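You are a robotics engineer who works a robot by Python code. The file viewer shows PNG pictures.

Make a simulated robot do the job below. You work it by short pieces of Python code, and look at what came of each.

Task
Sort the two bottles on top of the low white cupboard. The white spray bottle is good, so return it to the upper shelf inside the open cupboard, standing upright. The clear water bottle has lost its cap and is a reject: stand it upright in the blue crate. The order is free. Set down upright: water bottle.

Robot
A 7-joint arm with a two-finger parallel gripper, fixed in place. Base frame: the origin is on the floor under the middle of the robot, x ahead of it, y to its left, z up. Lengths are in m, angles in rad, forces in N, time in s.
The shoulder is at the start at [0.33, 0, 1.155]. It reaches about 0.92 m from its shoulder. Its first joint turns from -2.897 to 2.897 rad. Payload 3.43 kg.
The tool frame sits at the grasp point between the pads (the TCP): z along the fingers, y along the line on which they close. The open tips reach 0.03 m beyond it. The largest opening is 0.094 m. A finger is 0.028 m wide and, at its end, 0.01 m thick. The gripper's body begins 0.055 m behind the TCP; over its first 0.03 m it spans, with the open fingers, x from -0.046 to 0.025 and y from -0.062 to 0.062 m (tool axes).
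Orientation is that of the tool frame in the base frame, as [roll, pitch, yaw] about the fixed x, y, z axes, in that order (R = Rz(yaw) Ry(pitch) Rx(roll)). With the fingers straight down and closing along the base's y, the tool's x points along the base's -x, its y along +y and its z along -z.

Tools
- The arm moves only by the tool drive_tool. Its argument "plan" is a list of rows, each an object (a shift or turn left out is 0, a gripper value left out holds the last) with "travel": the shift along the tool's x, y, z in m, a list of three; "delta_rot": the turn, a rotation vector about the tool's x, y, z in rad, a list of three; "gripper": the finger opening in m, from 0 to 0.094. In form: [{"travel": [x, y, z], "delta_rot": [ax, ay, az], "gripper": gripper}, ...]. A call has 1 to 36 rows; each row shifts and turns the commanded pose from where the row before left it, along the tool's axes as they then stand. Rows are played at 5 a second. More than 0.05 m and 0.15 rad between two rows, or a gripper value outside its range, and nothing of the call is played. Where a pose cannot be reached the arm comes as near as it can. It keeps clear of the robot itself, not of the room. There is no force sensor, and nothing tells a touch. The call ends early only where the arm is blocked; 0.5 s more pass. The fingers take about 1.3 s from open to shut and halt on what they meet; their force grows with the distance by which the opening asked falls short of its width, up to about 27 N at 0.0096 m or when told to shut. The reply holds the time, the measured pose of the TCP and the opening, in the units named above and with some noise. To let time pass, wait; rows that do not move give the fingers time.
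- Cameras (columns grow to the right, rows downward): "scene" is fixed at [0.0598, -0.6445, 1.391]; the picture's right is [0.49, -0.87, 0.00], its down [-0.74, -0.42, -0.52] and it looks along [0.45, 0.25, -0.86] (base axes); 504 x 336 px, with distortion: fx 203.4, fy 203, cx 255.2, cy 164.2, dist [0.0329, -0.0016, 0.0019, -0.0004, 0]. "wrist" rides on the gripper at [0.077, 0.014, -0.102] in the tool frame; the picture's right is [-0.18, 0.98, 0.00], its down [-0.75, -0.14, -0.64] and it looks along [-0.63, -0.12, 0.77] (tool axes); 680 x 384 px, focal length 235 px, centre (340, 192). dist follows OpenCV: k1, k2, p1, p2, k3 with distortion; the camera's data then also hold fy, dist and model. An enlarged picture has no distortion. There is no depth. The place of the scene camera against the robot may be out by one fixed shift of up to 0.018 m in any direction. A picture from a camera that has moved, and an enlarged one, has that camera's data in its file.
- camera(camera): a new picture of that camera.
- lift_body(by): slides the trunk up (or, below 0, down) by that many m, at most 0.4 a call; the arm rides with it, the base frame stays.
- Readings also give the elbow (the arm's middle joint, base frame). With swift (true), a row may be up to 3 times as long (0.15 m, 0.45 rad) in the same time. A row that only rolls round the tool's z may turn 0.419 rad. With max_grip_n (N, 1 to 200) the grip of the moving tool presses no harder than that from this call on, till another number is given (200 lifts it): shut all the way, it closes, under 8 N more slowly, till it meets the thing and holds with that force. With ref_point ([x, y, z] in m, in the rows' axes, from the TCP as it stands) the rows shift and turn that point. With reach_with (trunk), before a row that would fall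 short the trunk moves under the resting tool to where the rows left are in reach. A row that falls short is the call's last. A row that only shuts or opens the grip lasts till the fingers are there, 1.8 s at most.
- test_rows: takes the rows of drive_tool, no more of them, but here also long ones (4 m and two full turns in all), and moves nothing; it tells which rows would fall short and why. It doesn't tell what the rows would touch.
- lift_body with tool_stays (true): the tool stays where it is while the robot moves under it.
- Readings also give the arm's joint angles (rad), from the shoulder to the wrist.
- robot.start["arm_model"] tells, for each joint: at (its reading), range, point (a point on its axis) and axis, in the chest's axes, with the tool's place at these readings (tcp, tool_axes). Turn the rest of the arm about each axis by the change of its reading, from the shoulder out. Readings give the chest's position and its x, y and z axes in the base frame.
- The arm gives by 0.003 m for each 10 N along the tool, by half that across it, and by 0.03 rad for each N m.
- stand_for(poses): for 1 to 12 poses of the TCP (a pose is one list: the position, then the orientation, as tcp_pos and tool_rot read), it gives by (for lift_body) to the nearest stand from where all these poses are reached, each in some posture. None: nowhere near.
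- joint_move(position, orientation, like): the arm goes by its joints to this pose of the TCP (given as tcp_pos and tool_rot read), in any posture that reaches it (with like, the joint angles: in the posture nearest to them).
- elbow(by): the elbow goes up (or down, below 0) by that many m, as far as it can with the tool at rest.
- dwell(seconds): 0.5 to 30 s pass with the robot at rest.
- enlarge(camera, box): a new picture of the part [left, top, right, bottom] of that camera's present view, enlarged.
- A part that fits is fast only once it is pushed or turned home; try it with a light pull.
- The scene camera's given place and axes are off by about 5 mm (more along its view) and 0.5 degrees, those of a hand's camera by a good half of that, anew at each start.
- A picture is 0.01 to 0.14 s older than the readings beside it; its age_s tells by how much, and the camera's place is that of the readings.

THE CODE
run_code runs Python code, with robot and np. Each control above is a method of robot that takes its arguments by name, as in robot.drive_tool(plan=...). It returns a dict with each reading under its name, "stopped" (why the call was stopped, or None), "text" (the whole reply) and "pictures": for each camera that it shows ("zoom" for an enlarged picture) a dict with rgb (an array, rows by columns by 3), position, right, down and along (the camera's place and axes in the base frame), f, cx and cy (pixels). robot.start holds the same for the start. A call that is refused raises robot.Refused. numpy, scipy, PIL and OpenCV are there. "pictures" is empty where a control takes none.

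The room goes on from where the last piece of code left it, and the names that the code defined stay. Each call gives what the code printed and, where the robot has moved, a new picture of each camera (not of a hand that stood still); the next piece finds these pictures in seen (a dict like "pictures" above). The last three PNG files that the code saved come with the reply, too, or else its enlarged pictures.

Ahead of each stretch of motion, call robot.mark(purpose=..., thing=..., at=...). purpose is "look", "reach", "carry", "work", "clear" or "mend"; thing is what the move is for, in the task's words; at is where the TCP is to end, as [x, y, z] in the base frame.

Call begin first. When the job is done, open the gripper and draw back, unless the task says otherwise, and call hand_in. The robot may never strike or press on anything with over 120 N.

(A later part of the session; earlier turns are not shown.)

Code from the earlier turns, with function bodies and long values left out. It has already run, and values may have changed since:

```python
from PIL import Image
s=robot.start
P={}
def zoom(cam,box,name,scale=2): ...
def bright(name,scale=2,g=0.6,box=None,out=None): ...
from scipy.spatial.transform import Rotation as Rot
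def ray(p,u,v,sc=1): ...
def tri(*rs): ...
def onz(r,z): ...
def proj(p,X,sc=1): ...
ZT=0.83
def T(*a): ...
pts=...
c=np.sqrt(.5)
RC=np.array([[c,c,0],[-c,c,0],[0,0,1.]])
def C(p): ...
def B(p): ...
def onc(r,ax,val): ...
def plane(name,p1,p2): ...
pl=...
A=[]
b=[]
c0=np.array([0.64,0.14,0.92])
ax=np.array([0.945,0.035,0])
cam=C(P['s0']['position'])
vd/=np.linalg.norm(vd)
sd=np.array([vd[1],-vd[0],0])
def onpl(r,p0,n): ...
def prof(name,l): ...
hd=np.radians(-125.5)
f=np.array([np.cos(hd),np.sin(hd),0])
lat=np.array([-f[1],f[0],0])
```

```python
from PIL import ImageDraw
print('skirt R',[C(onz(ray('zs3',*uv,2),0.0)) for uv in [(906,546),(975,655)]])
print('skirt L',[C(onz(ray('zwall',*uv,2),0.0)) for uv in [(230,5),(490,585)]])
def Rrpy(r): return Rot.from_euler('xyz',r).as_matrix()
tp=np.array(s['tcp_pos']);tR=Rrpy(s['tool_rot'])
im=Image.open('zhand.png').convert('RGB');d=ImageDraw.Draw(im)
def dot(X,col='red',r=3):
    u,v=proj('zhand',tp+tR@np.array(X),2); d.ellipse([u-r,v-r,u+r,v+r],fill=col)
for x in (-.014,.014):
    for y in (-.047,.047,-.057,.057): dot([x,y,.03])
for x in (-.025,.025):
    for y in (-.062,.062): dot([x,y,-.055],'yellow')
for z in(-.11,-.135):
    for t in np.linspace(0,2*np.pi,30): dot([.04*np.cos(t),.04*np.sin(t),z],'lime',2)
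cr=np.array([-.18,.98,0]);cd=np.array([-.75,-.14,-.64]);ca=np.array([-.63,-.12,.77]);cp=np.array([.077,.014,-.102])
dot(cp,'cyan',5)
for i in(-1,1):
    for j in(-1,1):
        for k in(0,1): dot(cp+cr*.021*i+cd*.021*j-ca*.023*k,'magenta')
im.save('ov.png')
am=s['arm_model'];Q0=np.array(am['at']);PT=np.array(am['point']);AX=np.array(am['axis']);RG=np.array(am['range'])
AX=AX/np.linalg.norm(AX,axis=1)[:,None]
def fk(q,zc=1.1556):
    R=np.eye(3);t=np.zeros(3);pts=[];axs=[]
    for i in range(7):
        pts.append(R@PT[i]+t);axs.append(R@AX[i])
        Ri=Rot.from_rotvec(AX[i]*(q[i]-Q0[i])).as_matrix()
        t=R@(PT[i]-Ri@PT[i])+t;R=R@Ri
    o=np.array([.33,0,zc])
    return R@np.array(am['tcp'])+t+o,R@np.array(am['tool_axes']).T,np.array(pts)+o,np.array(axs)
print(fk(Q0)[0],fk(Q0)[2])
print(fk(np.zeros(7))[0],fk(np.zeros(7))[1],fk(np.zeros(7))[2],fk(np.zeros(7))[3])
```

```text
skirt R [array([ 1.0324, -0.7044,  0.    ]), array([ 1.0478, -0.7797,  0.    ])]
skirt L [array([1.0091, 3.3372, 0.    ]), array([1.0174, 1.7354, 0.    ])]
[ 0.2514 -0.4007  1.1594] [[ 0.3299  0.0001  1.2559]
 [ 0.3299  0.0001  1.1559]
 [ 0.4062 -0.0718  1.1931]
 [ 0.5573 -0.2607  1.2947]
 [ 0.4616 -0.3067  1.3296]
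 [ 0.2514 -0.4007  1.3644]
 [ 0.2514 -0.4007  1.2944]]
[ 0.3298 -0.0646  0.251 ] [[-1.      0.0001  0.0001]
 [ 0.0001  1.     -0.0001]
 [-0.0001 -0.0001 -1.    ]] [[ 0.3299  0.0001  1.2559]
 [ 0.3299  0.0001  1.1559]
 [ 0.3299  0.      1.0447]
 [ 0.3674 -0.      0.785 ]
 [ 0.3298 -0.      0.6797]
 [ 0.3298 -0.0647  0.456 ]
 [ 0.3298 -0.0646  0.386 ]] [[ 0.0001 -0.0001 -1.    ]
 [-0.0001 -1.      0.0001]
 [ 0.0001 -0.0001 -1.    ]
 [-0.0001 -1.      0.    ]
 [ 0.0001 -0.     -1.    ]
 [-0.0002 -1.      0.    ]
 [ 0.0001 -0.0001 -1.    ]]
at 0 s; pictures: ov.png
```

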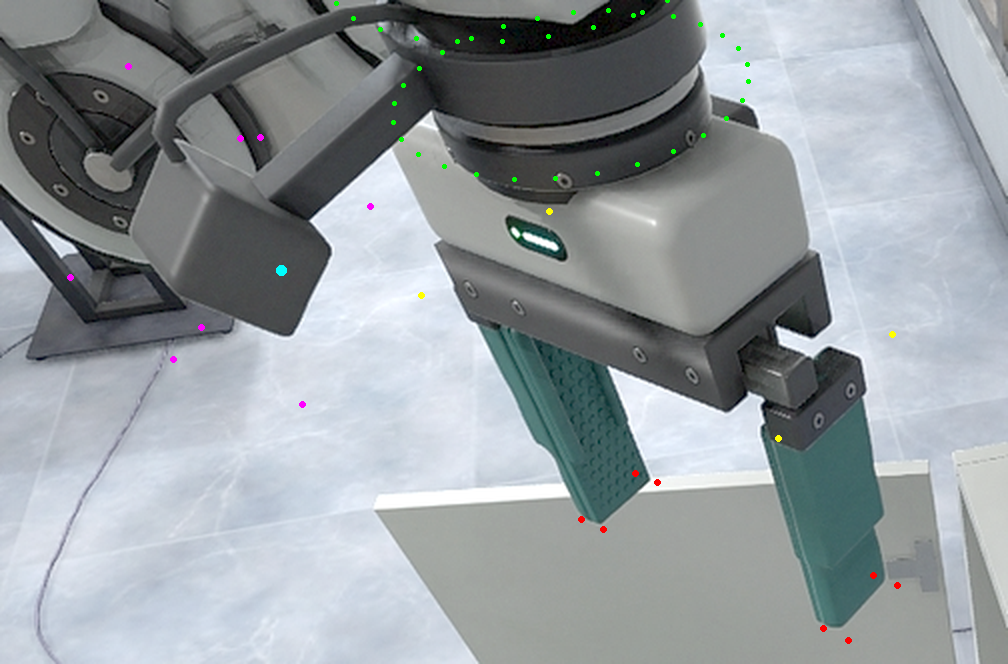

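```python
from scipy.optimize import least_squares
def Rside(head,tilt,up=True):
    h=np.radians(head);t=np.radians(tilt)
    z=np.array([np.cos(h)*np.cos(t),np.sin(h)*np.cos(t),-np.sin(t)])
    x=np.array([np.cos(h)*np.sin(t),np.sin(h)*np.sin(t),np.cos(t)])
    if not up: x=-x
    return RC@np.column_stack([x,np.cross(z,x),z])
def jac(q,zc):
    p,R,pts,axs=fk(q,zc)
    return p,R,pts,np.vstack([np.cross(axs,p-pts).T,axs.T])
def ik(p,R,q,zc=1.1556,it=60):
    q=q.copy()
    for _ in range(it):
        p1,R1,pts,J=jac(q,zc)
        e=np.r_[p-p1,Rot.from_matrix(R@R1.T).as_rotvec()]
        if np.linalg.norm(e)<1e-5: break
        W=np.diag([1,1,1,.3,.3,.3]);J=W@J;e=W@e
        dq=J.T@np.linalg.solve(J@J.T+1e-4*np.eye(6),e)
        m=np.abs(dq).max()
        if m>.3:dq*=.3/m
        q=np.clip(q+dq,RG[:,0],RG[:,1])
    p1,R1,pts,J=jac(q,zc)
    return q,np.linalg.norm(p-p1)+.3*np.linalg.norm(Rot.from_matrix(R@R1.T).as_rotvec()),pts
rng=np.random.default_rng(0)
def sols(p,R,zc=1.1556,n=40):
    out=[]
    for _ in range(n):
        q,e,pts=ik(p,R,rng.uniform(RG[:,0],RG[:,1]),zc,40)
        if e<1e-3: out.append((q,pts))
    out.sort(key=lambda o:(np.sign(o[0][5]),o[0][2]))
    return out
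def show(q,pts,zc=1.1556):
    _,_,pts,axs=fk(q,zc)
    # forearm end
    fe=pts[4]+axs[4]*((pts[5]-pts[4])@axs[4])
    print(np.round(q,2),'el',np.round(C(pts[3]),2),'fe',np.round(C(fe),3),'wr',np.round(C(pts[5]),3))
for name,p,R in [('spray',B([0.949,0.031,1.0]),Rside(40,8)),('shelf',B([0.685,-0.1,0.672]),Rside(0,8))]:
    print(name)
    for q,pts in sols(p,R): show(q,pts)
```

```text
spray
[ 1.55  1.73 -2.41  0.74 -2.25 -0.95  1.2 ] el [ 0.52 -0.01  1.19] fe [ 0.815 -0.112  1.088] wr [ 0.793 -0.099  1.029]
[ 1.63  1.67 -2.12  0.79 -2.59 -0.85  1.29] el [ 0.5  -0.02  1.17] fe [ 0.812 -0.108  1.09 ] wr [ 0.793 -0.099  1.029]
[ 1.7   1.06 -0.86  1.17  1.86 -0.91  2.14] el [ 0.46 -0.02  1.  ] fe [ 0.777 -0.068  1.082] wr [ 0.793 -0.099  1.029]
[ 1.46  0.92 -0.33  1.18  1.46 -1.18  2.17] el [0.49 0.04 0.96] fe [ 0.776 -0.067  1.081] wr [ 0.793 -0.099  1.029]
[ 1.45  0.92 -0.3   1.18  1.45 -1.19  2.17] el [0.49 0.05 0.96] fe [ 0.776 -0.067  1.081] wr [ 0.793 -0.099  1.029]
[ 1.32  0.91 -0.05  1.17  1.29 -1.3   2.14] el [0.51 0.08 0.96] fe [ 0.777 -0.068  1.082] wr [ 0.793 -0.099  1.029]
[ 1.06  0.97  0.47  1.13  0.97 -1.52  2.03] el [0.54 0.13 0.98] fe [ 0.781 -0.072  1.086] wr [ 0.793 -0.099  1.029]
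[ 1.11  1.74  2.48  0.73 -0.95 -1.44  1.18] el [0.58 0.09 1.19] fe [ 0.816 -0.113  1.088] wr [ 0.793 -0.099  1.029]
[-1.52 -0.99  2.48  1.18  1.69 -1.01  2.17] el [0.47 0.01 0.98] fe [ 0.776 -0.067  1.081] wr [ 0.793 -0.099  1.029]
[ 1.14  1.75  2.57  0.72 -1.03 -1.41  1.17] el [0.57 0.09 1.19] fe [ 0.816 -0.114  1.087] wr [ 0.793 -0.099  1.029]
[ 1.73  1.19 -1.41  0.81 -0.44  0.82 -1.64] el [ 0.47 -0.03  1.03] fe [ 0.784 -0.102  0.965] wr [ 0.793 -0.099  1.029]
[ 1.69  1.13 -1.21  0.77 -0.67  0.88 -1.56] el [ 0.47 -0.01  1.01] fe [ 0.787 -0.106  0.965] wr [ 0.793 -0.099  1.029]
[ 1.59  1.04 -0.81  0.71 -1.06  1.01 -1.47] el [0.48 0.01 0.99] fe [ 0.791 -0.11   0.965] wr [ 0.793 -0.099  1.029]
[ 1.43  0.97 -0.27  0.69 -1.53  1.19 -1.43] el [0.5  0.05 0.98] fe [ 0.792 -0.112  0.965] wr [ 0.793 -0.099  1.029]
[ 1.29  0.96  0.14  0.7  -1.85  1.31 -1.44] el [0.52 0.07 0.97] fe [ 0.792 -0.111  0.965] wr [ 0.793 -0.099  1.029]
[ 1.17  0.98  0.51  0.72 -2.14  1.42 -1.48] el [0.53 0.09 0.98] fe [ 0.79  -0.11   0.965] wr [ 0.793 -0.099  1.029]
[ 1.1   1.01  0.71  0.74 -2.3   1.48 -1.51] el [0.54 0.11 0.98] fe [ 0.789 -0.108  0.965] wr [ 0.793 -0.099  1.029]
[ 0.99  1.09  1.1   0.8  -2.62  1.59 -1.61] el [0.56 0.13 1.  ] fe [ 0.785 -0.103  0.965] wr [ 0.793 -0.099  1.029]
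[ 0.92  1.17  1.37  0.85 -2.86  1.65 -1.7 ] el [0.57 0.15 1.02] fe [ 0.781 -0.099  0.965] wr [ 0.793 -0.099  1.029]
[ 0.87  1.42  1.92  0.99  2.86  1.71 -1.98] el [0.59 0.17 1.09] fe [ 0.771 -0.085  0.97 ] wr [ 0.793 -0.099  1.029]
[-1.49 -1.09  2.08  0.75 -0.82  0.93 -1.52] el [ 0.48 -0.    1.  ] fe [ 0.789 -0.108  0.965] wr [ 0.793 -0.099  1.029]
[ 1.02  1.73  2.57  1.12  2.22  1.54 -2.32] el [0.59 0.13 1.19] fe [ 0.76  -0.07   0.982] wr [ 0.793 -0.099  1.029]
shelf
[ 2.33  1.06 -2.23  1.06 -2.15 -0.67  0.25] el [ 0.27 -0.08  0.95] fe [ 0.484 -0.163  0.716] wr [ 0.482 -0.1    0.701]
[ 2.51  0.88 -1.89  1.18 -2.86 -0.43  0.61] el [ 0.23 -0.05  0.91] fe [ 0.487 -0.153  0.737] wr [ 0.482 -0.1    0.701]
[ 2.61  0.76 -1.75  1.31  2.86 -0.34  1.  ] el [ 0.21 -0.02  0.88] fe [ 0.49  -0.135  0.754] wr [ 0.482 -0.1    0.701]
[ 2.73  0.49 -1.57  1.46  1.94 -0.43  1.64] el [0.2  0.06 0.83] fe [ 0.491 -0.095  0.764] wr [ 0.482 -0.1    0.701]
[ 2.17  0.14 -0.56  1.47  1.44 -0.84  1.73] el [0.27 0.15 0.79] fe [ 0.491 -0.09   0.764] wr [ 0.482 -0.1    0.701]
[-0.63 -0.88  1.25  1.18 -2.86 -0.43  0.61] el [ 0.23 -0.05  0.91] fe [ 0.487 -0.153  0.737] wr [ 0.482 -0.1    0.701]
[-0.63 -0.88  1.25  1.18 -2.86 -0.43  0.61] el [ 0.23 -0.05  0.91] fe [ 0.487 -0.153  0.737] wr [ 0.482 -0.1    0.701]
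[-0.54 -0.76  1.39  1.31  2.86 -0.34  1.  ] el [ 0.21 -0.02  0.88] fe [ 0.49  -0.135  0.754] wr [ 0.482 -0.1    0.701]
[-0.41 -0.48  1.58  1.46  1.92 -0.44  1.65] el [0.2  0.06 0.83] fe [ 0.491 -0.095  0.764] wr [ 0.482 -0.1    0.701]
[-0.41 -0.46  1.6   1.46  1.89 -0.45  1.67] el [0.21 0.06 0.82] fe [ 0.491 -0.094  0.764] wr [ 0.482 -0.1    0.701]
[-0.45 -0.31  1.82  1.47  1.65 -0.62  1.74] el [0.23 0.11 0.81] fe [ 0.491 -0.089  0.764] wr [ 0.482 -0.1    0.701]
[ 0.88  0.87  1.9   1.35  0.49 -1.65  1.16] el [0.5  0.17 0.91] fe [ 0.49  -0.126  0.759] wr [ 0.482 -0.1    0.701]
[-0.95 -0.15  2.56  1.47  1.44 -0.83  1.73] el [0.27 0.15 0.79] fe [ 0.491 -0.09   0.764] wr [ 0.482 -0.1    0.701]
[-1.87 -0.2  -2.57  1.02 -1.6   1.   -1.94] el [0.31 0.17 0.8 ] fe [ 0.474 -0.077  0.641] wr [ 0.482 -0.1    0.701]
[ 2.59  0.82 -2.12  1.43  0.94  0.36  3.  ] el [ 0.2  -0.02  0.89] fe [ 0.483 -0.036  0.709] wr [ 0.482 -0.1    0.701]
[ 2.59  0.82 -2.12  1.43  0.94  0.36  3.  ] el [ 0.2  -0.02  0.89] fe [ 0.483 -0.036  0.709] wr [ 0.482 -0.1    0.701]
[ 2.67  0.58 -1.9   1.24 -0.02  0.38 -2.57] el [0.21 0.04 0.84] fe [ 0.477 -0.045  0.666] wr [ 0.482 -0.1    0.701]
[ 2.51  0.28 -1.2   1.05 -1.    0.67 -2.04] el [0.25 0.11 0.8 ] fe [ 0.474 -0.071  0.643] wr [ 0.482 -0.1    0.701]
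[ 2.39  0.24 -0.98  1.04 -1.13  0.73 -2.  ] el [0.26 0.12 0.8 ] fe [ 0.474 -0.073  0.642] wr [ 0.482 -0.1    0.701]
[ 2.27  0.21 -0.78  1.03 -1.22  0.78 -1.97] el [0.27 0.13 0.8 ] fe [ 0.474 -0.075  0.642] wr [ 0.482 -0.1    0.701]
[ 1.85  0.17 -0.2   1.02 -1.4   0.88 -1.94] el [0.29 0.15 0.8 ] fe [ 0.474 -0.076  0.641] wr [ 0.482 -0.1    0.701]
[-0.47 -0.54  1.3   1.2  -0.18  0.41 -2.46] el [0.21 0.05 0.83] fe [ 0.476 -0.05   0.66 ] wr [ 0.482 -0.1    0.701]
[-0.49 -0.43  1.5   1.12 -0.55  0.51 -2.24] el [0.22 0.08 0.82] fe [ 0.475 -0.06   0.65 ] wr [ 0.482 -0.1    0.701]
at 0 s; pictures: none, as the robot has not moved
```

```python
from scipy.spatial.transform import Slerp
def follow(q,poses,zc=1.1556,verbose=True,n=10):
    p0,R0,_,_=fk(q,zc)
    for p,R in poses:
        sl=Slerp([0,1],Rot.from_matrix([R0,R]))
        for t in np.linspace(0,1,n+1)[1:]:
            q,e,pts=ik(p0+(p-p0)*t,sl(t).as_matrix(),q,zc)
        if verbose: print(np.round(C(p),3),'err %.4f'%e,end=' ');show(q,pts,zc)
        p0,R0=p,R
    return q
qg,e,_=ik(B([0.949,0.031,0.998]),Rside(47,8),np.array([1.11,1.74,2.3,0.73,-0.95,-1.44,1.18]));print(e);show(qg,None)
print('back out')
qp=follow(qg,[(B([0.88,-0.043,1.015]),Rside(47,8)),(B([0.77,-0.09,1.10]),Rside(25,20))])
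print('joint line')
for t in np.linspace(0,1,11):
    q=Q0+(qp-Q0)*t;p,R,pts,_=fk(q);print(np.round(C(p),3),np.round(C(R[:,2]),2),end=' ');show(q,None)
print('carry')
qs=follow(qg,[(B([0.94,0.02,1.15]),Rside(47,8)),(B([0.72,-0.12,1.15]),Rside(25,8)),(B([0.51,-0.2,1.13]),Rside(0,8)),(B([0.50,-0.2,0.9]),Rside(0,8)),(B([0.50,-0.2,0.69]),Rside(0,8)),(B([0.685,-0.2,0.67]),Rside(0,8))])
print('water')
qw=follow(qs,[(B([0.53,-0.2,0.68]),Rside(0,8)),(B([0.52,-0.1,0.9]),Rside(10,20)),(B([0.56,0.08,1.07]),Rside(30,35)),(B([0.643,0.144,1.013]),Rside(30,35)),(B([0.643,0.144,1.16]),Rside(30,35)),(B([0.745,-0.06,1.16]),Rside(10,35)),(B([0.745,-0.06,1.016]),Rside(10,35))])
```

```text
9.177847558864905e-07
[ 1.17  1.64  2.37  0.48 -0.89 -1.51  1.3 ] el [0.57 0.07 1.15] fe [ 0.829 -0.123  1.088] wr [ 0.811 -0.117  1.027]
back out
[ 0.88  -0.043  1.015] err 0.0000 [ 1.26  1.72  2.36  0.66 -0.94 -1.7   1.22] el [0.55 0.04 1.18] fe [ 0.763 -0.2    1.104] wr [ 0.742 -0.191  1.044]
[ 0.77 -0.09  1.1 ] err 0.0000 [ 1.07  2.12  2.17  1.42 -1.12 -1.64  1.1 ] el [0.54 0.11 1.33] fe [ 0.626 -0.189  1.224] wr [ 0.595 -0.171  1.17 ]
joint line
[ 0.461 -0.106  1.159] [ 0. -0. -1.] [0.76 1.91 1.14 2.13 1.05 1.73 0.14] el [0.58 0.21 1.29] fe [ 0.41  -0.066  1.364] wr [ 0.461 -0.106  1.364]
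[ 0.403 -0.147  1.142] [-0.36 -0.09 -0.93] [0.79 1.93 1.24 2.06 0.83 1.39 0.23] el [0.58 0.2  1.3 ] fe [ 0.426 -0.094  1.348] wr [ 0.478 -0.129  1.331]
[ 0.364 -0.198  1.148] [-0.63 -0.25 -0.74] [0.82 1.95 1.35 1.99 0.61 1.05 0.33] el [0.57 0.19 1.3 ] fe [ 0.444 -0.118  1.331] wr [ 0.492 -0.146  1.299]
[ 0.359 -0.257  1.165] [-0.72 -0.49 -0.5 ] [0.85 1.97 1.45 1.92 0.4  0.72 0.43] el [0.57 0.17 1.31] fe [ 0.463 -0.139  1.312] wr [ 0.506 -0.158  1.268]
[ 0.395 -0.317  1.179] [-0.6  -0.74 -0.3 ] [0.88 2.   1.55 1.85 0.18 0.38 0.52] el [0.57 0.16 1.31] fe [ 0.483 -0.157  1.293] wr [ 0.519 -0.165  1.24 ]
[ 0.468 -0.36   1.18 ] [-0.31 -0.94 -0.18] [ 0.91  2.02  1.66  1.78 -0.03  0.04  0.62] el [0.56 0.15 1.31] fe [ 0.505 -0.171  1.275] wr [ 0.531 -0.168  1.216]
[ 0.562 -0.371  1.165] [ 0.1  -0.98 -0.16] [ 0.95  2.04  1.76  1.7  -0.25 -0.3   0.72] el [0.56 0.14 1.32] fe [ 0.527 -0.181  1.259] wr [ 0.543 -0.169  1.197]
[ 0.658 -0.341  1.139] [ 0.5  -0.84 -0.21] [ 0.98  2.06  1.86  1.63 -0.47 -0.63  0.81] el [0.55 0.13 1.32] fe [ 0.551 -0.188  1.245] wr [ 0.555 -0.17   1.183]
[ 0.733 -0.274  1.114] [ 0.81 -0.51 -0.29] [ 1.01  2.08  1.96  1.56 -0.68 -0.97  0.91] el [0.55 0.13 1.32] fe [ 0.576 -0.191  1.234] wr [ 0.567 -0.17   1.174]
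[ 0.773 -0.183  1.098] [ 0.94 -0.06 -0.35] [ 1.04  2.1   2.07  1.49 -0.9  -1.31  1.01] el [0.54 0.12 1.33] fe [ 0.601 -0.192  1.227] wr [ 0.581 -0.17   1.169]
[ 0.77 -0.09  1.1 ] [ 0.85  0.4  -0.34] [ 1.07  2.12  2.17  1.42 -1.12 -1.64  1.1 ] el [0.54 0.11 1.33] fe [ 0.626 -0.189  1.224] wr [ 0.595 -0.171  1.17 ]
carry
[0.94 0.02 1.15] err 0.0000 [ 1.13  1.91  2.34  0.63 -0.96 -1.59  1.45] el [0.56 0.09 1.25] fe [ 0.813 -0.127  1.242] wr [ 0.802 -0.128  1.179]
[ 0.72 -0.12  1.15] err 0.0001 [ 1.19  2.16  2.17  1.47 -1.02 -1.87  1.08] el [0.51 0.08 1.35] fe [ 0.556 -0.23   1.235] wr [ 0.536 -0.206  1.178]
[ 0.51 -0.2   1.13] err 0.0188 [ 1.44  2.16  2.02  1.85 -1.03 -2.01  0.89] el [0.46 0.01 1.35] fe [ 0.315 -0.241  1.202] wr [ 0.307 -0.2    1.153]
[ 0.5 -0.2  0.9] err 0.0000 [ 1.66  1.74  2.35  1.66 -0.89 -2.    0.55] el [ 0.45 -0.07  1.19] fe [ 0.302 -0.255  0.962] wr [ 0.297 -0.2    0.929]
[ 0.5  -0.2   0.69] err 0.0000 [ 1.8   1.24  2.45  1.08 -0.7  -1.82  0.53] el [ 0.39 -0.07  1.01] fe [ 0.302 -0.256  0.751] wr [ 0.297 -0.2    0.719]
[ 0.685 -0.2    0.67 ] err 0.0000 [ 1.64  1.16  2.51  0.66 -0.57 -1.39  0.7 ] el [ 0.43 -0.03  0.98] fe [ 0.488 -0.249  0.74 ] wr [ 0.482 -0.2    0.699]
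water
[ 0.53 -0.2   0.68] err 0.0000 [ 1.78  1.23  2.47  1.02 -0.68 -1.75  0.55] el [ 0.4  -0.06  1.  ] fe [ 0.332 -0.255  0.742] wr [ 0.327 -0.2    0.709]
[ 0.52 -0.1   0.9 ] err 0.0000 [ 1.41  1.79  2.27  1.91 -1.04 -1.96  0.41] el [ 0.51 -0.    1.21] fe [ 0.349 -0.19   0.994] wr [ 0.33  -0.133  0.97 ]
[0.56 0.08 1.07] err 0.0000 [ 0.63  2.16  1.73  2.29 -1.42 -1.89  0.59] el [0.55 0.25 1.36] fe [ 0.459 -0.04   1.217] wr [ 0.415 -0.004  1.188]
[0.643 0.144 1.013] err 0.0000 [ 0.42  2.09  1.89  2.25 -1.13 -1.71  0.73] el [0.55 0.32 1.33] fe [0.543 0.031 1.166] wr [0.498 0.06  1.131]
[0.643 0.144 1.16 ] err 0.0000 [ 0.17  2.16  1.4   2.17 -1.32 -1.85  1.1 ] el [0.5  0.38 1.37] fe [0.541 0.051 1.325] wr [0.498 0.06  1.278]
[ 0.745 -0.06   1.16 ] err 0.0000 [ 0.66  2.06  1.59  1.65 -1.11 -1.63  1.46] el [0.56 0.24 1.33] fe [ 0.617 -0.09   1.33 ] wr [ 0.58  -0.089  1.278]
[ 0.745 -0.06   1.016] err 0.0000 [ 0.72  1.86  1.78  1.73 -0.9  -1.59  1.25] el [0.59 0.22 1.25] fe [ 0.618 -0.103  1.184] wr [ 0.58  -0.089  1.134]
at 0 s; pictures: none, as the robot has not moved
```

```python
def rpy(R): return Rot.from_matrix(R).as_euler('xyz').tolist()
p1=B([0.785,-0.10,1.10]);R1=Rside(25,18)
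q1,e,_=ik(p1,R1,qp);print(e);show(q1,None)
robot.mark(purpose='reach',thing='white spray bottle',at=p1.tolist())
try:
    r=robot.joint_move(position=p1.tolist(),orientation=rpy(R1),like=q1.tolist());print(r['text'])
except robot.Refused as ex: print('refused',ex)
```

```text
2.9943595581041615e-06
[ 1.11  2.09  2.2   1.34 -1.08 -1.64  1.13] el [0.54 0.1  1.32] fe [ 0.636 -0.2    1.219] wr [ 0.608 -0.182  1.163]
time_s: 5.4
tcp_pos: [0.4849, -0.6266, 1.0994]
tool_rot: [-3.141, -1.254, -0.347]
opening: 0.094
joint angles: [1.072, 2.059, 2.114, 1.351, -1.019, -1.684, 1.159]
elbow: [0.4644, -0.3094, 1.3148]
trunk travel left (down, up): [-0.35, 0.26]
chest position: [0.33, -0.0003, 1.1555]
chest axes: [[1.0, 0.0, -0.0001], [0.0, 1.0, 0.0002], [0.0001, -0.0002, 1.0]]
at 5 s; pictures: scene, wrist
```

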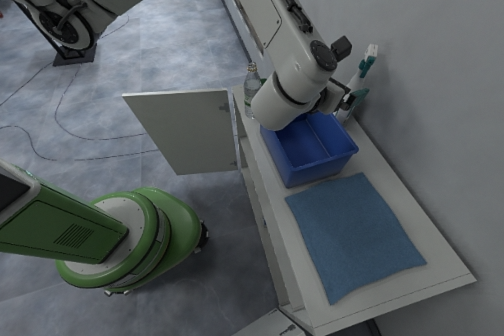

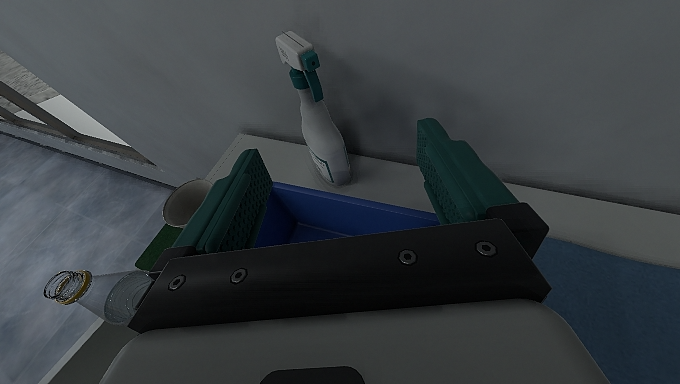

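```python
P['w1']=seen['wrist'];P['s1']=seen['scene'];last=r
zoom('wrist',[250,22,390,192],'w1a');bright('w1a')
zoom('wrist',[255,25,365,115],'w1b');bright('w1b')
zoom('scene',[225,0,395,150],'s1a');bright('s1a')
```

```text
w1a 531.1 385.2 384.0 (384, 680, 3)
w1b 1003.1 468.0 712.5 (384, 680, 3)
s1a 456.9 130.8 363.5 (332, 504, 3)
at 5 s; pictures: w1a.png, w1b.png, s1a.png
```

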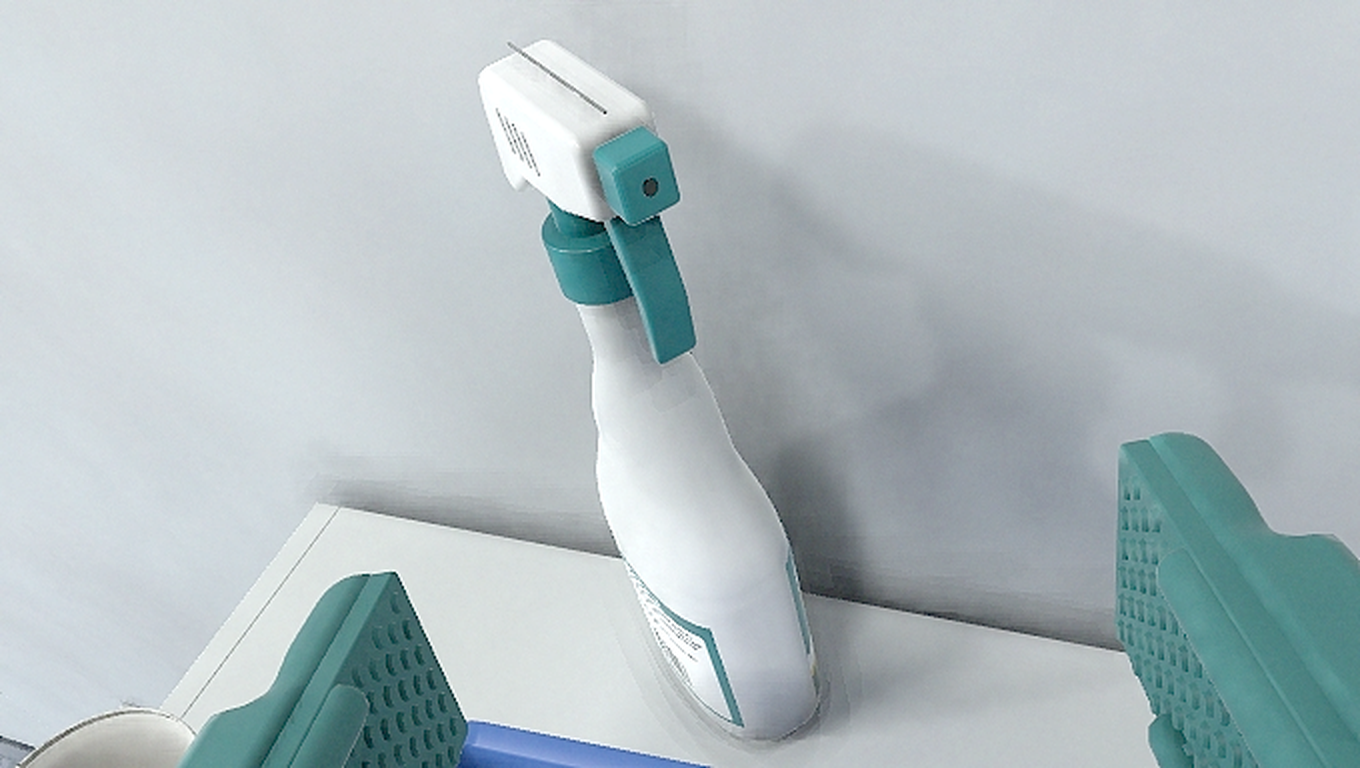

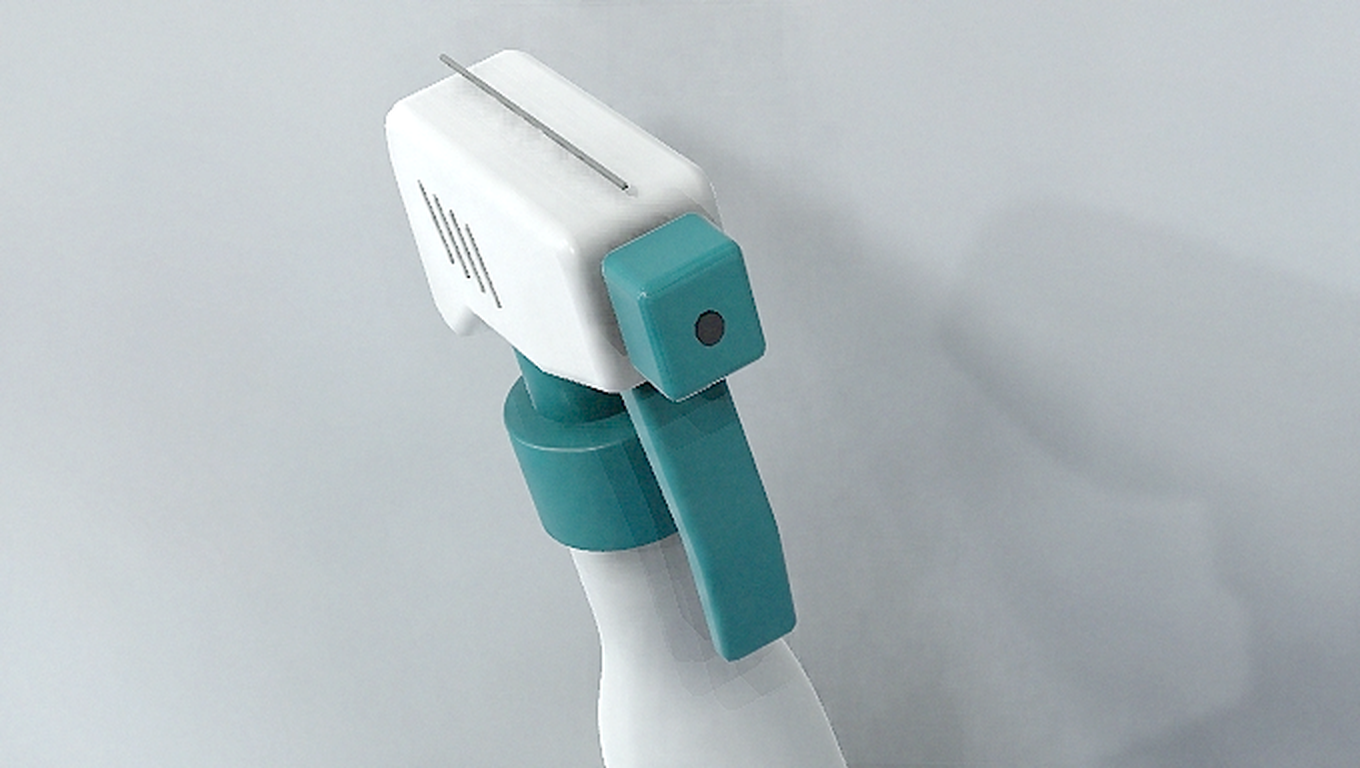

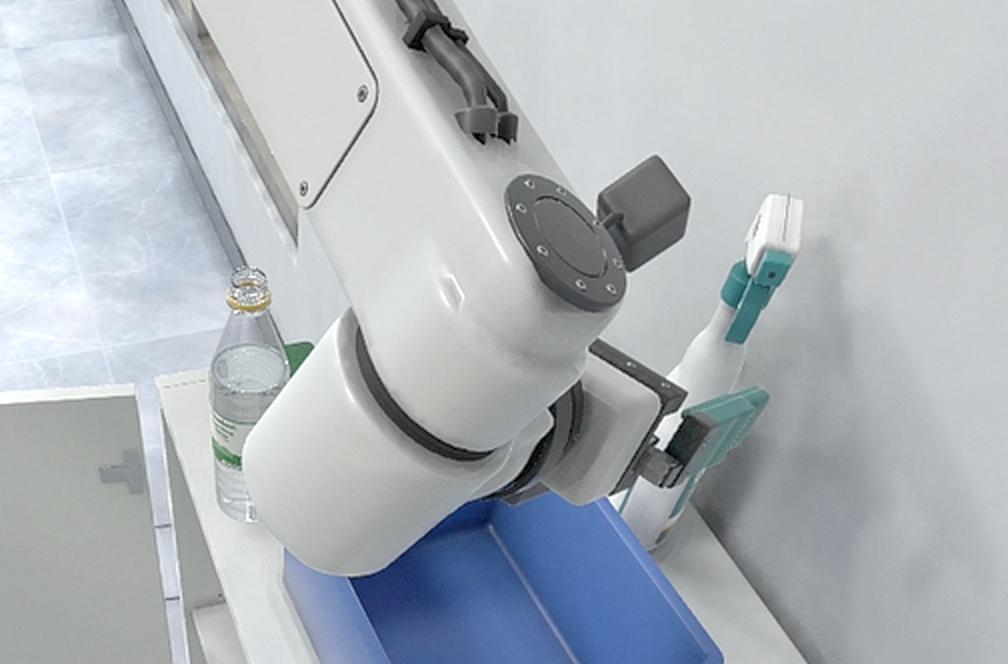

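```python
def TC(*a):
    X,e=tri(*a); return np.round(C(X),4),np.round(e,4)
print('cam',C(P['w1']['position']))
print('noz',TC(ray('zhead',511,323,2),ray('w1b',709,327,2)))
print('seam b',TC(ray('zhead',563,77,2),ray('w1b',441,56,2)))
print('seam f',TC(ray('zhead',547,223,2),ray('w1b',626,187,2)))
print('trig L',TC(ray('zhead',371,518,2),ray('w1b',729,660,2)))
print('trig R',TC(ray('zhead',425,530,2),ray('w1b',795,628,2)))
print('label TL',TC(ray('zbase',445,302,2),ray('w1a',709,629,2)))
print('label TR',TC(ray('zbase',617,308,2),ray('w1a',786,560,2)))
print('top BL',TC(ray('zwater',954,152,2),ray('w1a',317,504,2)),C(onz(ray('w1a',317,504,2),ZT)))
print('base pts',[C(onz(ray('w1a',u,v,2),ZT)) for u,v in [(690,697),(735,733),(770,741),(800,728),(818,703)]])
print('crate floor BL',TC(ray('zwater',848,558,2),ray('zw2',500,625,2),ray('w1',297,223)))
print('water mouth',TC(ray('zwater',398,93,2),ray('w1',59,286)))
q=np.array(r['joint angles']);_,_,pts,axs=fk(q)
im=Image.open('s1a.png').convert('RGB');d=ImageDraw.Draw(im)
a6=axs[5];u=np.cross(a6,axs[6]);u/=np.linalg.norm(u);v=np.cross(a6,u)
for off,col in((0.04,'red'),(0.055,'lime'),(-0.11,'yellow')):
    for t in np.linspace(0,2*np.pi,40):
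        x,y=proj('s1a',pts[5]+a6*off+.04*(np.cos(t)*u+np.sin(t)*v),2);d.ellipse([x-2,y-2,x+2,y+2],fill=col)
im.save('ov.png');print(C(a6))
zoom('wrist',[30,245,170,335],'w1c');bright('w1c')
```

```text
cam [ 0.7251 -0.144   1.205 ]
noz (array([ 0.8996, -0.0282,  1.0903]), array([0.0034, 0.0034]))
seam b (array([0.9276, 0.0154, 1.1053]), array([0.0007, 0.0007]))
seam f (array([ 0.9026, -0.0215,  1.1039]), array([0.0023, 0.0023]))
trig L (array([0.9249, 0.0031, 1.0228]), array([0.0049, 0.0049]))
trig R (array([ 0.9317, -0.0051,  1.0242]), array([0.0046, 0.0046]))
label TL (array([0.9359, 0.0299, 0.8885]), array([0.005, 0.005]))
label TR (array([0.958 , 0.002 , 0.9082]), array([0.0061, 0.0061]))
top BL (array([1.1011, 0.464 , 0.7087]), array([0.0001, 0.0001])) [1.0092 0.3156 0.83  ]
base pts [array([0.9433, 0.0534, 0.83  ]), array([0.9309, 0.026 , 0.83  ]), array([0.9312, 0.0096, 0.83  ]), array([ 0.9408, -0.0007,  0.83  ]), array([ 0.955 , -0.0037,  0.83  ])]
crate floor BL (array([0.8342, 0.0591, 0.8229]), array([0.0053, 0.0024, 0.003 ]))
water mouth (array([0.6486, 0.1619, 1.0124]), array([0.0002, 0.0002]))
[-0.4272  0.2428 -0.871 ]
w1c 1003.1 1364.0 -226.1 (384, 680, 3)
at 5 s; pictures: ov.png, w1c.png
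```

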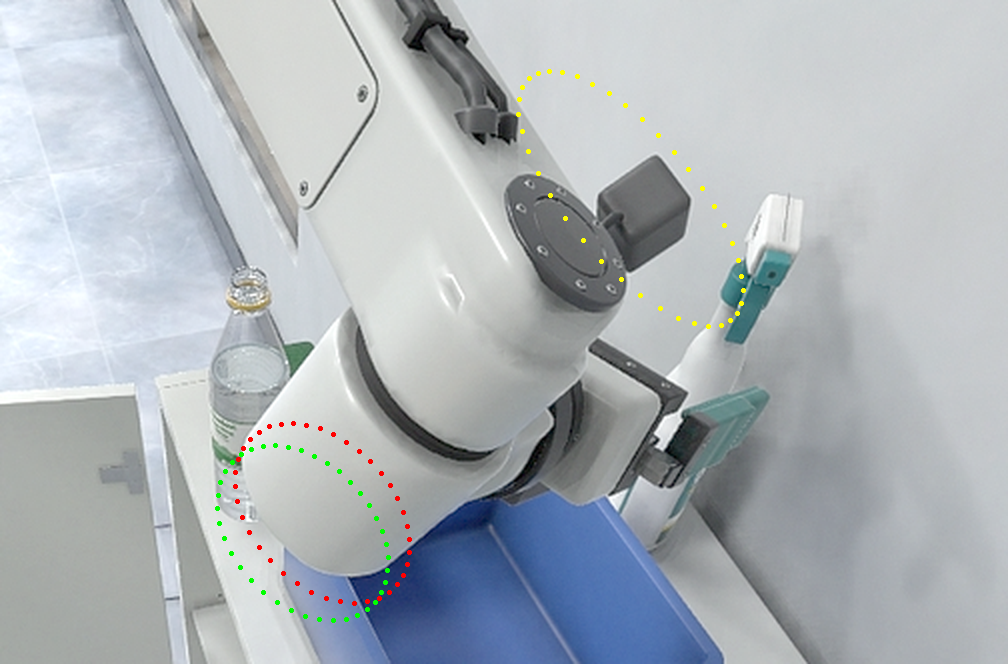

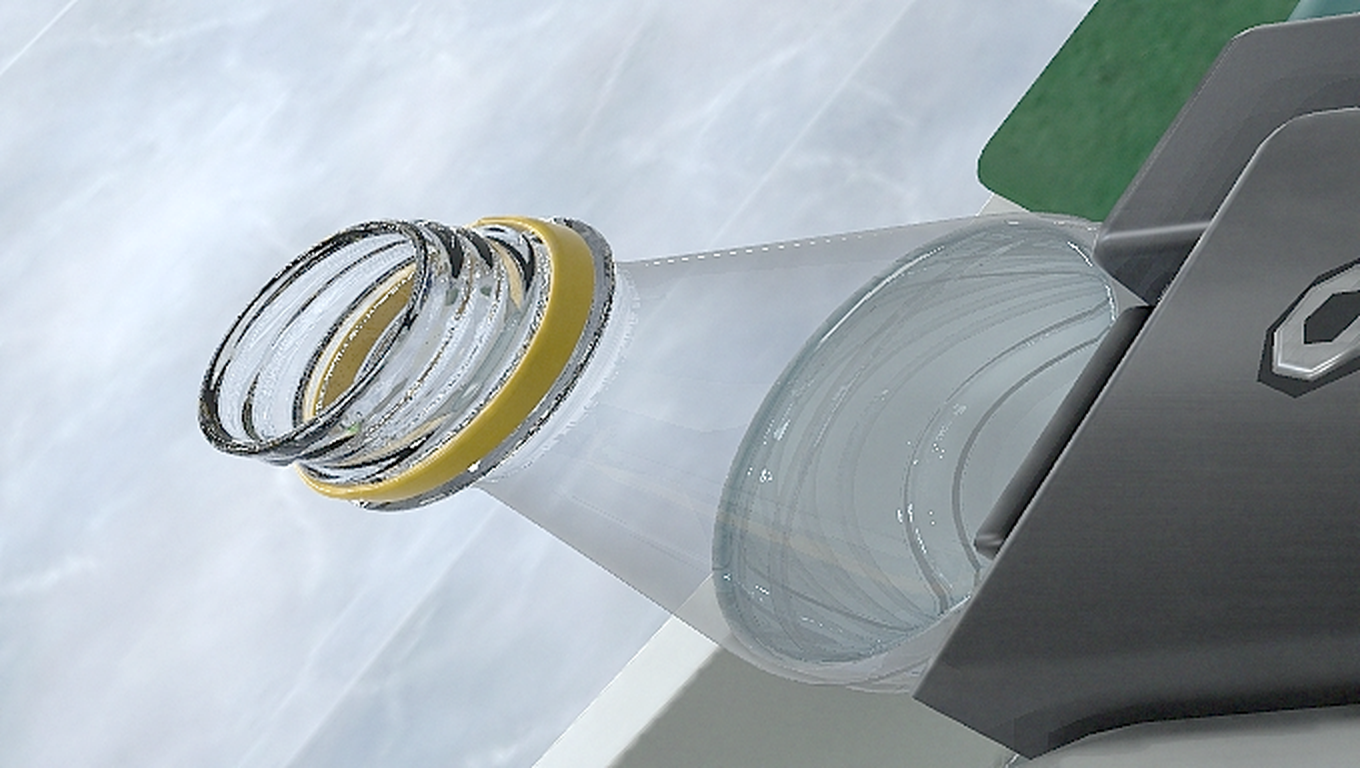

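```python
def camR(p): 
    M=np.column_stack([p['right'],p['down'],p['along']]);U,_,Vt=np.linalg.svd(M);return U@Vt
for n in ['w0','zw1','zw2','zw3','w1','w1a','w1b','w1c']: print(n,P[n]['position'],Rot.from_matrix(camR(P[n])).as_rotvec())
extra=[robot.camera(camera='wrist') for _ in range(4)]
for e_ in extra: print(e_['pictures']['wrist']['position'],Rot.from_matrix(camR(e_['pictures']['wrist'])).as_rotvec(), e_.get('tcp_pos'))
zoom('wrist',[500,170,680,370],'w1d');bright('w1d')
zoom('wrist',[140,120,340,260],'w1e');bright('w1e')
zoom('scene',[330,150,480,300],'s1b');bright('s1b')
```

```text
w0 [ 0.1746 -0.3866  1.2595] [1.9558 1.6256 0.5905]
zw1 [ 0.1746 -0.3866  1.2595] [1.9558 1.6256 0.5905]
zw2 [ 0.1746 -0.3866  1.2595] [1.9558 1.6256 0.5905]
zw3 [ 0.1746 -0.3866  1.2595] [1.9558 1.6256 0.5905]
w1 [ 0.4109 -0.6145  1.205 ] [-1.4038  2.2512 -0.5   ]
w1a [ 0.4109 -0.6145  1.205 ] [-1.4038  2.2512 -0.5   ]
w1b [ 0.4109 -0.6145  1.205 ] [-1.4038  2.2512 -0.5   ]
w1c [ 0.4109 -0.6145  1.205 ] [-1.4038  2.2512 -0.5   ]
[ 0.4109 -0.6145  1.205 ] [-1.4038  2.2512 -0.5   ] None
[ 0.4109 -0.6145  1.205 ] [-1.4038  2.2512 -0.5   ] None
[ 0.4109 -0.6145  1.205 ] [-1.4038  2.2512 -0.5   ] None
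[ 0.4109 -0.6145  1.205 ] [-1.4038  2.2512 -0.5   ] None
w1d 451.4 27.2 42.2 (384, 680, 3)
w1e 644.9 614.3 197.5 (384, 680, 3)
s1b 457.7 -75.3 32.0 (332, 504, 3)
at 5 s; pictures: w1d.png, w1e.png, s1b.png
```

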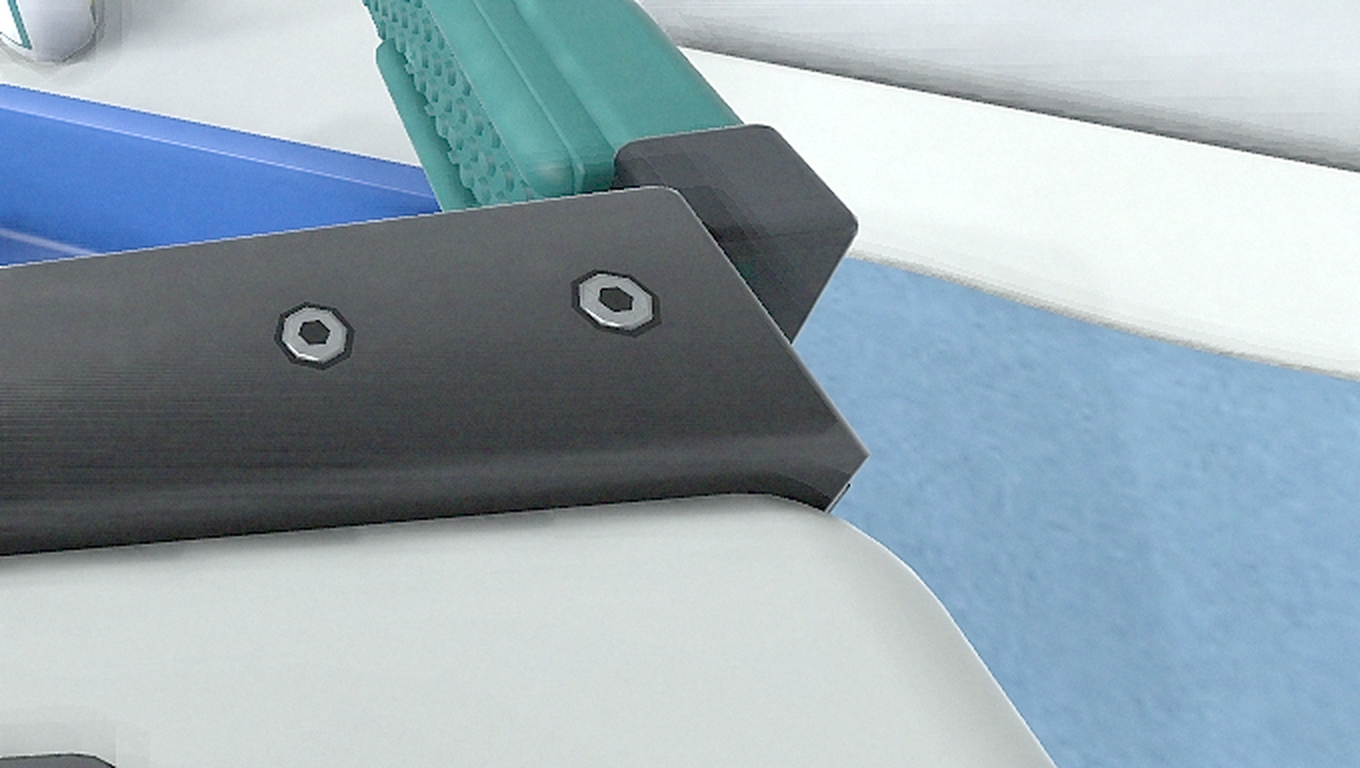

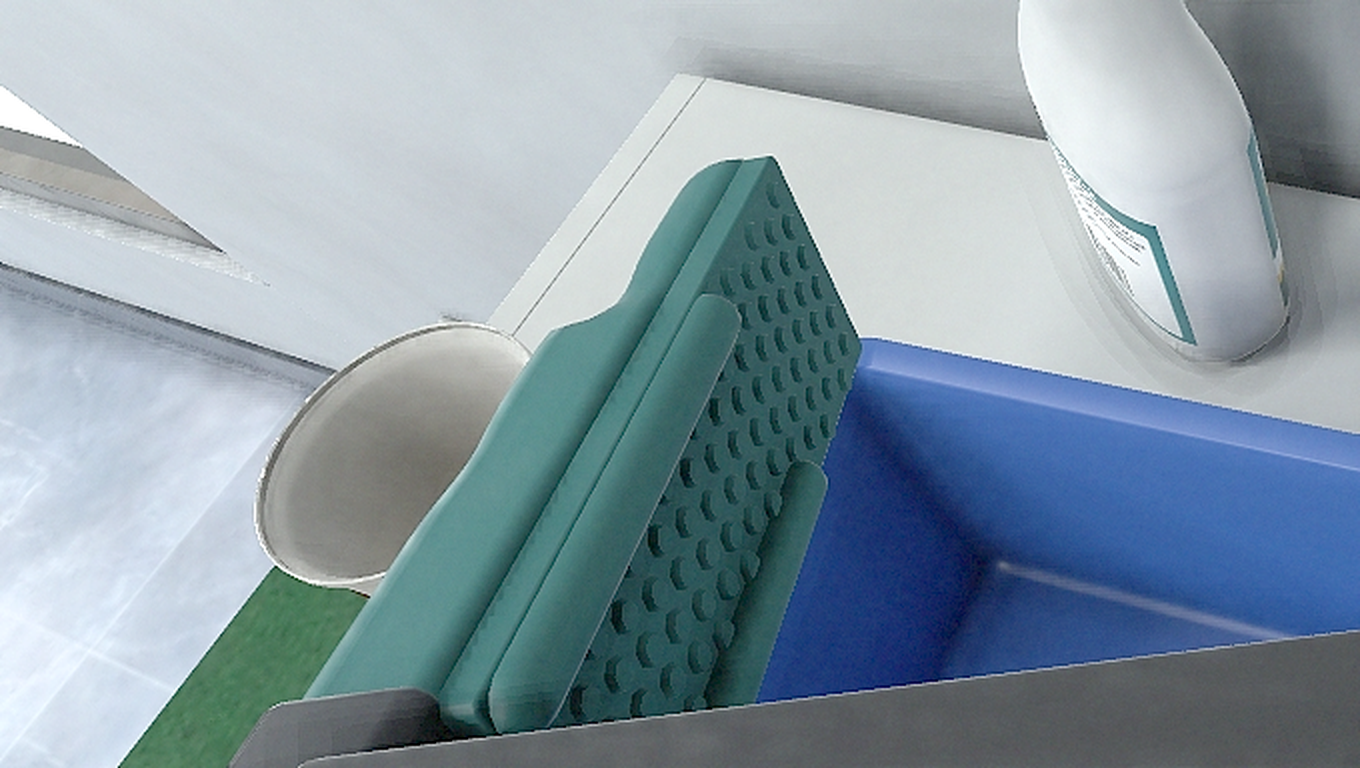

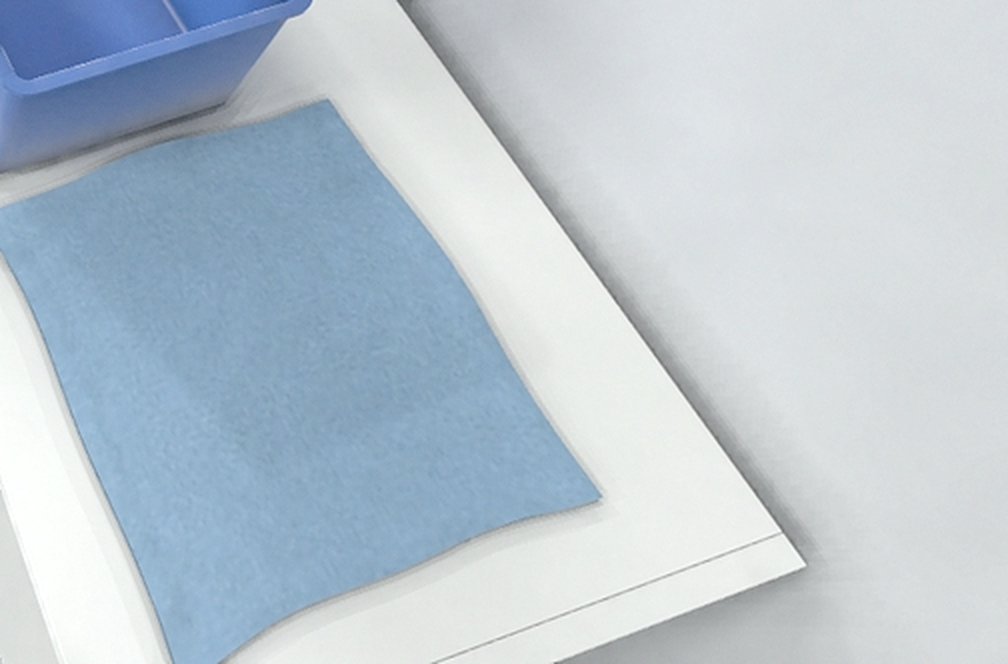

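```python
VIEW={}  # picture -> view id
for n in ['w0','zw1','zw2','zw3']: VIEW[n]=0
for n in ['w1','w1a','w1b','w1c','w1d','w1e']: VIEW[n]=1
TOOL={0:(np.array(s['tcp_pos']),Rrpy(s['tool_rot'])),1:(np.array(last['tcp_pos']),Rrpy(last['tool_rot']))}
PR={}  # name -> (init, sigma)
def par(n,v,sg): PR[n]=(np.atleast_1d(np.array(v,float)),np.broadcast_to(np.atleast_1d(sg),np.atleast_1d(v).shape).astype(float))
par('sp',[0,0,0],.009);par('sr',[0,0,0],.007);par('wp',[0,0,0],.0025);par('wr',[0,0,0],.004)
def addview(i): par('vp%d'%i,[0,0,0],.0006);par('vr%d'%i,[0,0,0],.0015)
addview(0);addview(1)
for n,v in dict(yaw=0,n0=.597,n1=.997,aL=.31,aR=-.53,zt=.83,zs=.5,ns=.608).items(): par(n,v,1)
par('th',.018,.003);par('ths',.018,.003)
par('scr',[.02,.04,.022,-.068],.02);par('tip',[.013,.047,.03],[.0015,.001,.001])
def toolpose(x,i):
    p,R=TOOL[i];return p+x['vp%d'%i],Rot.from_rotvec(x['vr%d'%i]).as_matrix()@R
def cray(x,name,u,v,sc=2,cache={}):
    k=(name,u,v,sc)
    if k not in cache: cache[k]=ray(name,u,v,sc)
    o,d=cache[k]
    if name in VIEW:
        i=VIEW[name];p,R=TOOL[i];p2,R2=toolpose(x,i)
        return p2+R2@(R.T@(o-p)+x['wp']),R2@(Rot.from_rotvec(x['wr']).as_matrix()@(R.T@d))
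    return o+x['sp'],Rot.from_rotvec(x['sr']).as_matrix()@d
def K(x,n,a,z):
    y=x['yaw'][0];n=float(np.ravel(n)[0]);a=float(np.ravel(a)[0]);z=float(np.ravel(z)[0])
    return B([0.6+(n-.6)*np.cos(y)-(a+.1)*np.sin(y),-.1+(n-.6)*np.sin(y)+(a+.1)*np.cos(y),z])
OBS=[]
def pt(fn,*obs):
    for o in obs: OBS.append(('p',fn,o))
def ln(fn,*obs):
    for o in obs: OBS.append(('l',fn,o))
def free(name,*obs):
    X,_=tri(*[ray(o[0],o[1],o[2],o[3] if len(o)>3 else 2) for o in obs]);par(name,X,1);pt(lambda x:x[name],*obs)
pt(lambda x:K(x,x['n0'],x['aL'],x['zt']),('zwater',224,283))
pt(lambda x:K(x,x['n1'],x['aL'],x['zt']),('zwater',954,152),('w1e',677,73),('zspray',271,232))
pt(lambda x:K(x,x['n0'],x['aL']-x['ths'],x['zt']),('zwater',230,302))
pt(lambda x:K(x,x['n1'],x['aL']-x['ths'],x['zt']),('zwater',965,168),('w1e',707,77))
pt(lambda x:K(x,x['n0'],x['aR'],x['zt']),('zs3',584,662))
pt(lambda x:K(x,x['n0'],x['aR']+x['ths'],x['zt']),('zs3',563,599))
pt(lambda x:K(x,x['n1'],x['aR'],x['zt']),('s1b',806,566),('w0',77,333))
pt(lambda x:K(x,x['n1'],x['aR']+x['ths'],x['zt']),('s1b',781,533),('w0',95,339))
Lfront=lambda x:(K(x,x['n0'],0,x['zt']),K(x,x['n0'],1,x['zt']))
Lfrontlo=lambda x:(K(x,x['n0'],0,x['zt']-x['th']),K(x,x['n0'],1,x['zt']-x['th']))
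Lback=lambda x:(K(x,x['n1'],0,x['zt']),K(x,x['n1'],1,x['zt']))
Lshelf=lambda x:(K(x,x['ns'],0,x['zs']),K(x,x['ns'],1,x['zs']))
ln(Lfront,('zw3',523,0),('zw3',1359,508),('zw2',1145,513))
ln(Lfrontlo,('zw3',580,0),('zw3',1359,480))
ln(Lback,('w0',375,442),('w1e',1045,141),('w1e',1359,198),('w1d',685,47),('w1d',1359,171),('s1b',398,0))
ln(lambda x:(K(x,0,x['aR'],x['zt']),K(x,1,x['aR'],x['zt'])),('zw3',64,0),('zw3',181,766))
ln(lambda x:(K(x,0,x['aR']+x['ths'],x['zt']),K(x,1,x['aR']+x['ths'],x['zt'])),('zw3',143,0),('zw3',240,766))
ln(lambda x:(K(x,0,x['aL']-x['ths'],x['zt']),K(x,1,x['aL']-x['ths'],x['zt'])),('zw2',1110,620),('zw2',1175,568),('w1e',515,333))
pt(lambda x:K(x,x['ns'],x['aL']-x['ths']-.001,x['zs']),('zw2',1027,208),('zs2',215,150))
pt(lambda x:K(x,x['ns'],x['aR']+x['ths']+.001,x['zs']),('zs3',428,497))
ln(lambda x:(K(x,0,x['aR']+x['ths']+.001,x['zs']),K(x,1,x['aR']+x['ths']+.001,x['zs'])),('zw3',880,0),('zw3',857,172))
free('clFR',('zs3',676,450),('zw3',256,66));free('clFL',('zs2',582,651),('zw3',1274,595));free('clBR',('s1b',601,495),('w0',137,302))
free('noz',('zhead',511,323),('w1b',709,327));free('seamb',('zhead',563,77),('w1b',441,56));free('seamf',('zhead',547,223),('w1b',626,187))
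free('trigL',('zhead',371,518),('w1b',729,660));free('trigR',('zhead',425,530),('w1b',795,628))
free('labL',('zbase',445,302),('w1a',709,629));free('mouth',('zwater',398,93),('w1c',313,341))
def hp(i,f):
    def g(x):
        p,R=toolpose(x,i);return p+R@np.array(f(x))
    return g
for (k,sg),so,wo in zip([(1,1),(2,1),(2,-1),(1,-1)],[(471,289),(517,307),(640,354),(692,374)],[(973,497),(815,514),(477,550),(352,564)]):
    pt(hp(0,lambda x,k=k,sg=sg:[x['scr'][0],sg*x['scr'][k],x['scr'][3]]),('zhand',*so),('w0',*wo))
for sx,sy,o in [(1,1,(1075,57)),(-1,1,(1069,288)),(1,-1,(203,210)),(-1,-1,(290,400))]:
    pt(hp(0,lambda x,sx=sx,sy=sy:x['tip']*[sx,sy,1]),('zw2',*o))
pt(hp(0,lambda x:x['tip']*[1,1,1]),('zhand',601,523));pt(hp(0,lambda x:x['tip']*[-1,1,1]),('zhand',650,480))
def unpack(v):
    x={};i=0
    for n,(a,_) in PR.items(): x[n]=v[i:i+len(a)];i+=len(a)
    return x
def resid(v,verbose=False):
    x=unpack(v);r=[(x[n]-a)/sg for n,(a,sg) in PR.items()]
    for kind,fn,o in OBS:
        O,d=cray(x,*o)
        sg=np.hypot(0.0012,1.2/(2*P[o[0]]['f']))
        if kind=='p':
            D=fn(x)-O;L=np.linalg.norm(D);e=np.cross(d,D)/L/np.hypot(sg,.0003/L)
        else:
            A,Bq=fn(x);n=np.cross(A-O,Bq-O);n/=np.linalg.norm(n);e=np.array([n@d/sg])
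        if verbose and np.linalg.norm(e)>2: print('  res',o,np.round(np.linalg.norm(e),1))
        r.append(e)
    return np.concatenate(r)
def solve():
    global X,SD
    v0=np.concatenate([a for a,_ in PR.values()])
    so=least_squares(resid,v0,loss='soft_l1',f_scale=2,x_scale=0.01,max_nfev=25)
    X=unpack(so.x);SD=unpack(np.sqrt(np.diag(np.linalg.inv(so.jac.T@so.jac))));resid(so.x,True)
    for n in PR:
        if n[:2] in('vp','vr'): continue
        print(n,np.round(C(X[n]) if (len(X[n])==3 and PR[n][1][0]==1) else X[n],4),'+-',np.round(SD[n],4))
solve()
```

```text
sp [-0.0086 -0.009   0.0066] +- [0.0014 0.0022 0.0018]
sr [-0.0008 -0.0051 -0.0032] +- [0.0019 0.0016 0.0024]
wp [-0.0021 -0.0005  0.0037] +- [0.0008 0.0003 0.0013]
wr [-0.0038  0.001  -0.0011] +- [0.0017 0.0017 0.002 ]
yaw [0.0017] +- [0.0026]
n0 [0.6082] +- [0.0013]
n1 [1.0359] +- [0.0041]
aL [0.3475] +- [0.0047]
aR [-0.5485] +- [0.0029]
zt [0.8009] +- [0.0041]
zs [0.4497] +- [0.0069]
ns [0.62] +- [0.0017]
th [0.0205] +- [0.0017]
ths [0.0174] +- [0.0007]
scr [ 0.025   0.0393  0.0216 -0.0645] +- [0.0007 0.0005 0.0004 0.0012]
tip [0.0138 0.0478 0.0294] +- [0.0003 0.0005 0.0009]
clFR [ 0.6644 -0.5022  0.8065] +- [0.0014 0.0033 0.0044]
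clFL [ 0.6522 -0.2208  0.8032] +- [0.0015 0.0016 0.0041]
clBR [ 0.9426 -0.4842  0.8074] +- [0.003  0.0055 0.0063]
noz [0.9513 0.0052 1.06  ] +- [0.0082 0.0018 0.0044]
seamb [1.0002 0.0709 1.0689] +- [0.0105 0.0015 0.0043]
seamf [0.9616 0.0187 1.072 ] +- [0.0087 0.0017 0.0041]
trigL [0.9585 0.0232 0.9996] +- [0.0084 0.0016 0.0058]
trigR [0.9663 0.0144 1.0009] +- [0.0076 0.0018 0.0052]
labL [0.9437 0.0282 0.887 ] +- [0.0054 0.0013 0.0055]
mouth [0.6546 0.158  1.0151] +- [0.0025 0.0024 0.0024]
at 5 s; pictures: none, as the robot has not moved
```

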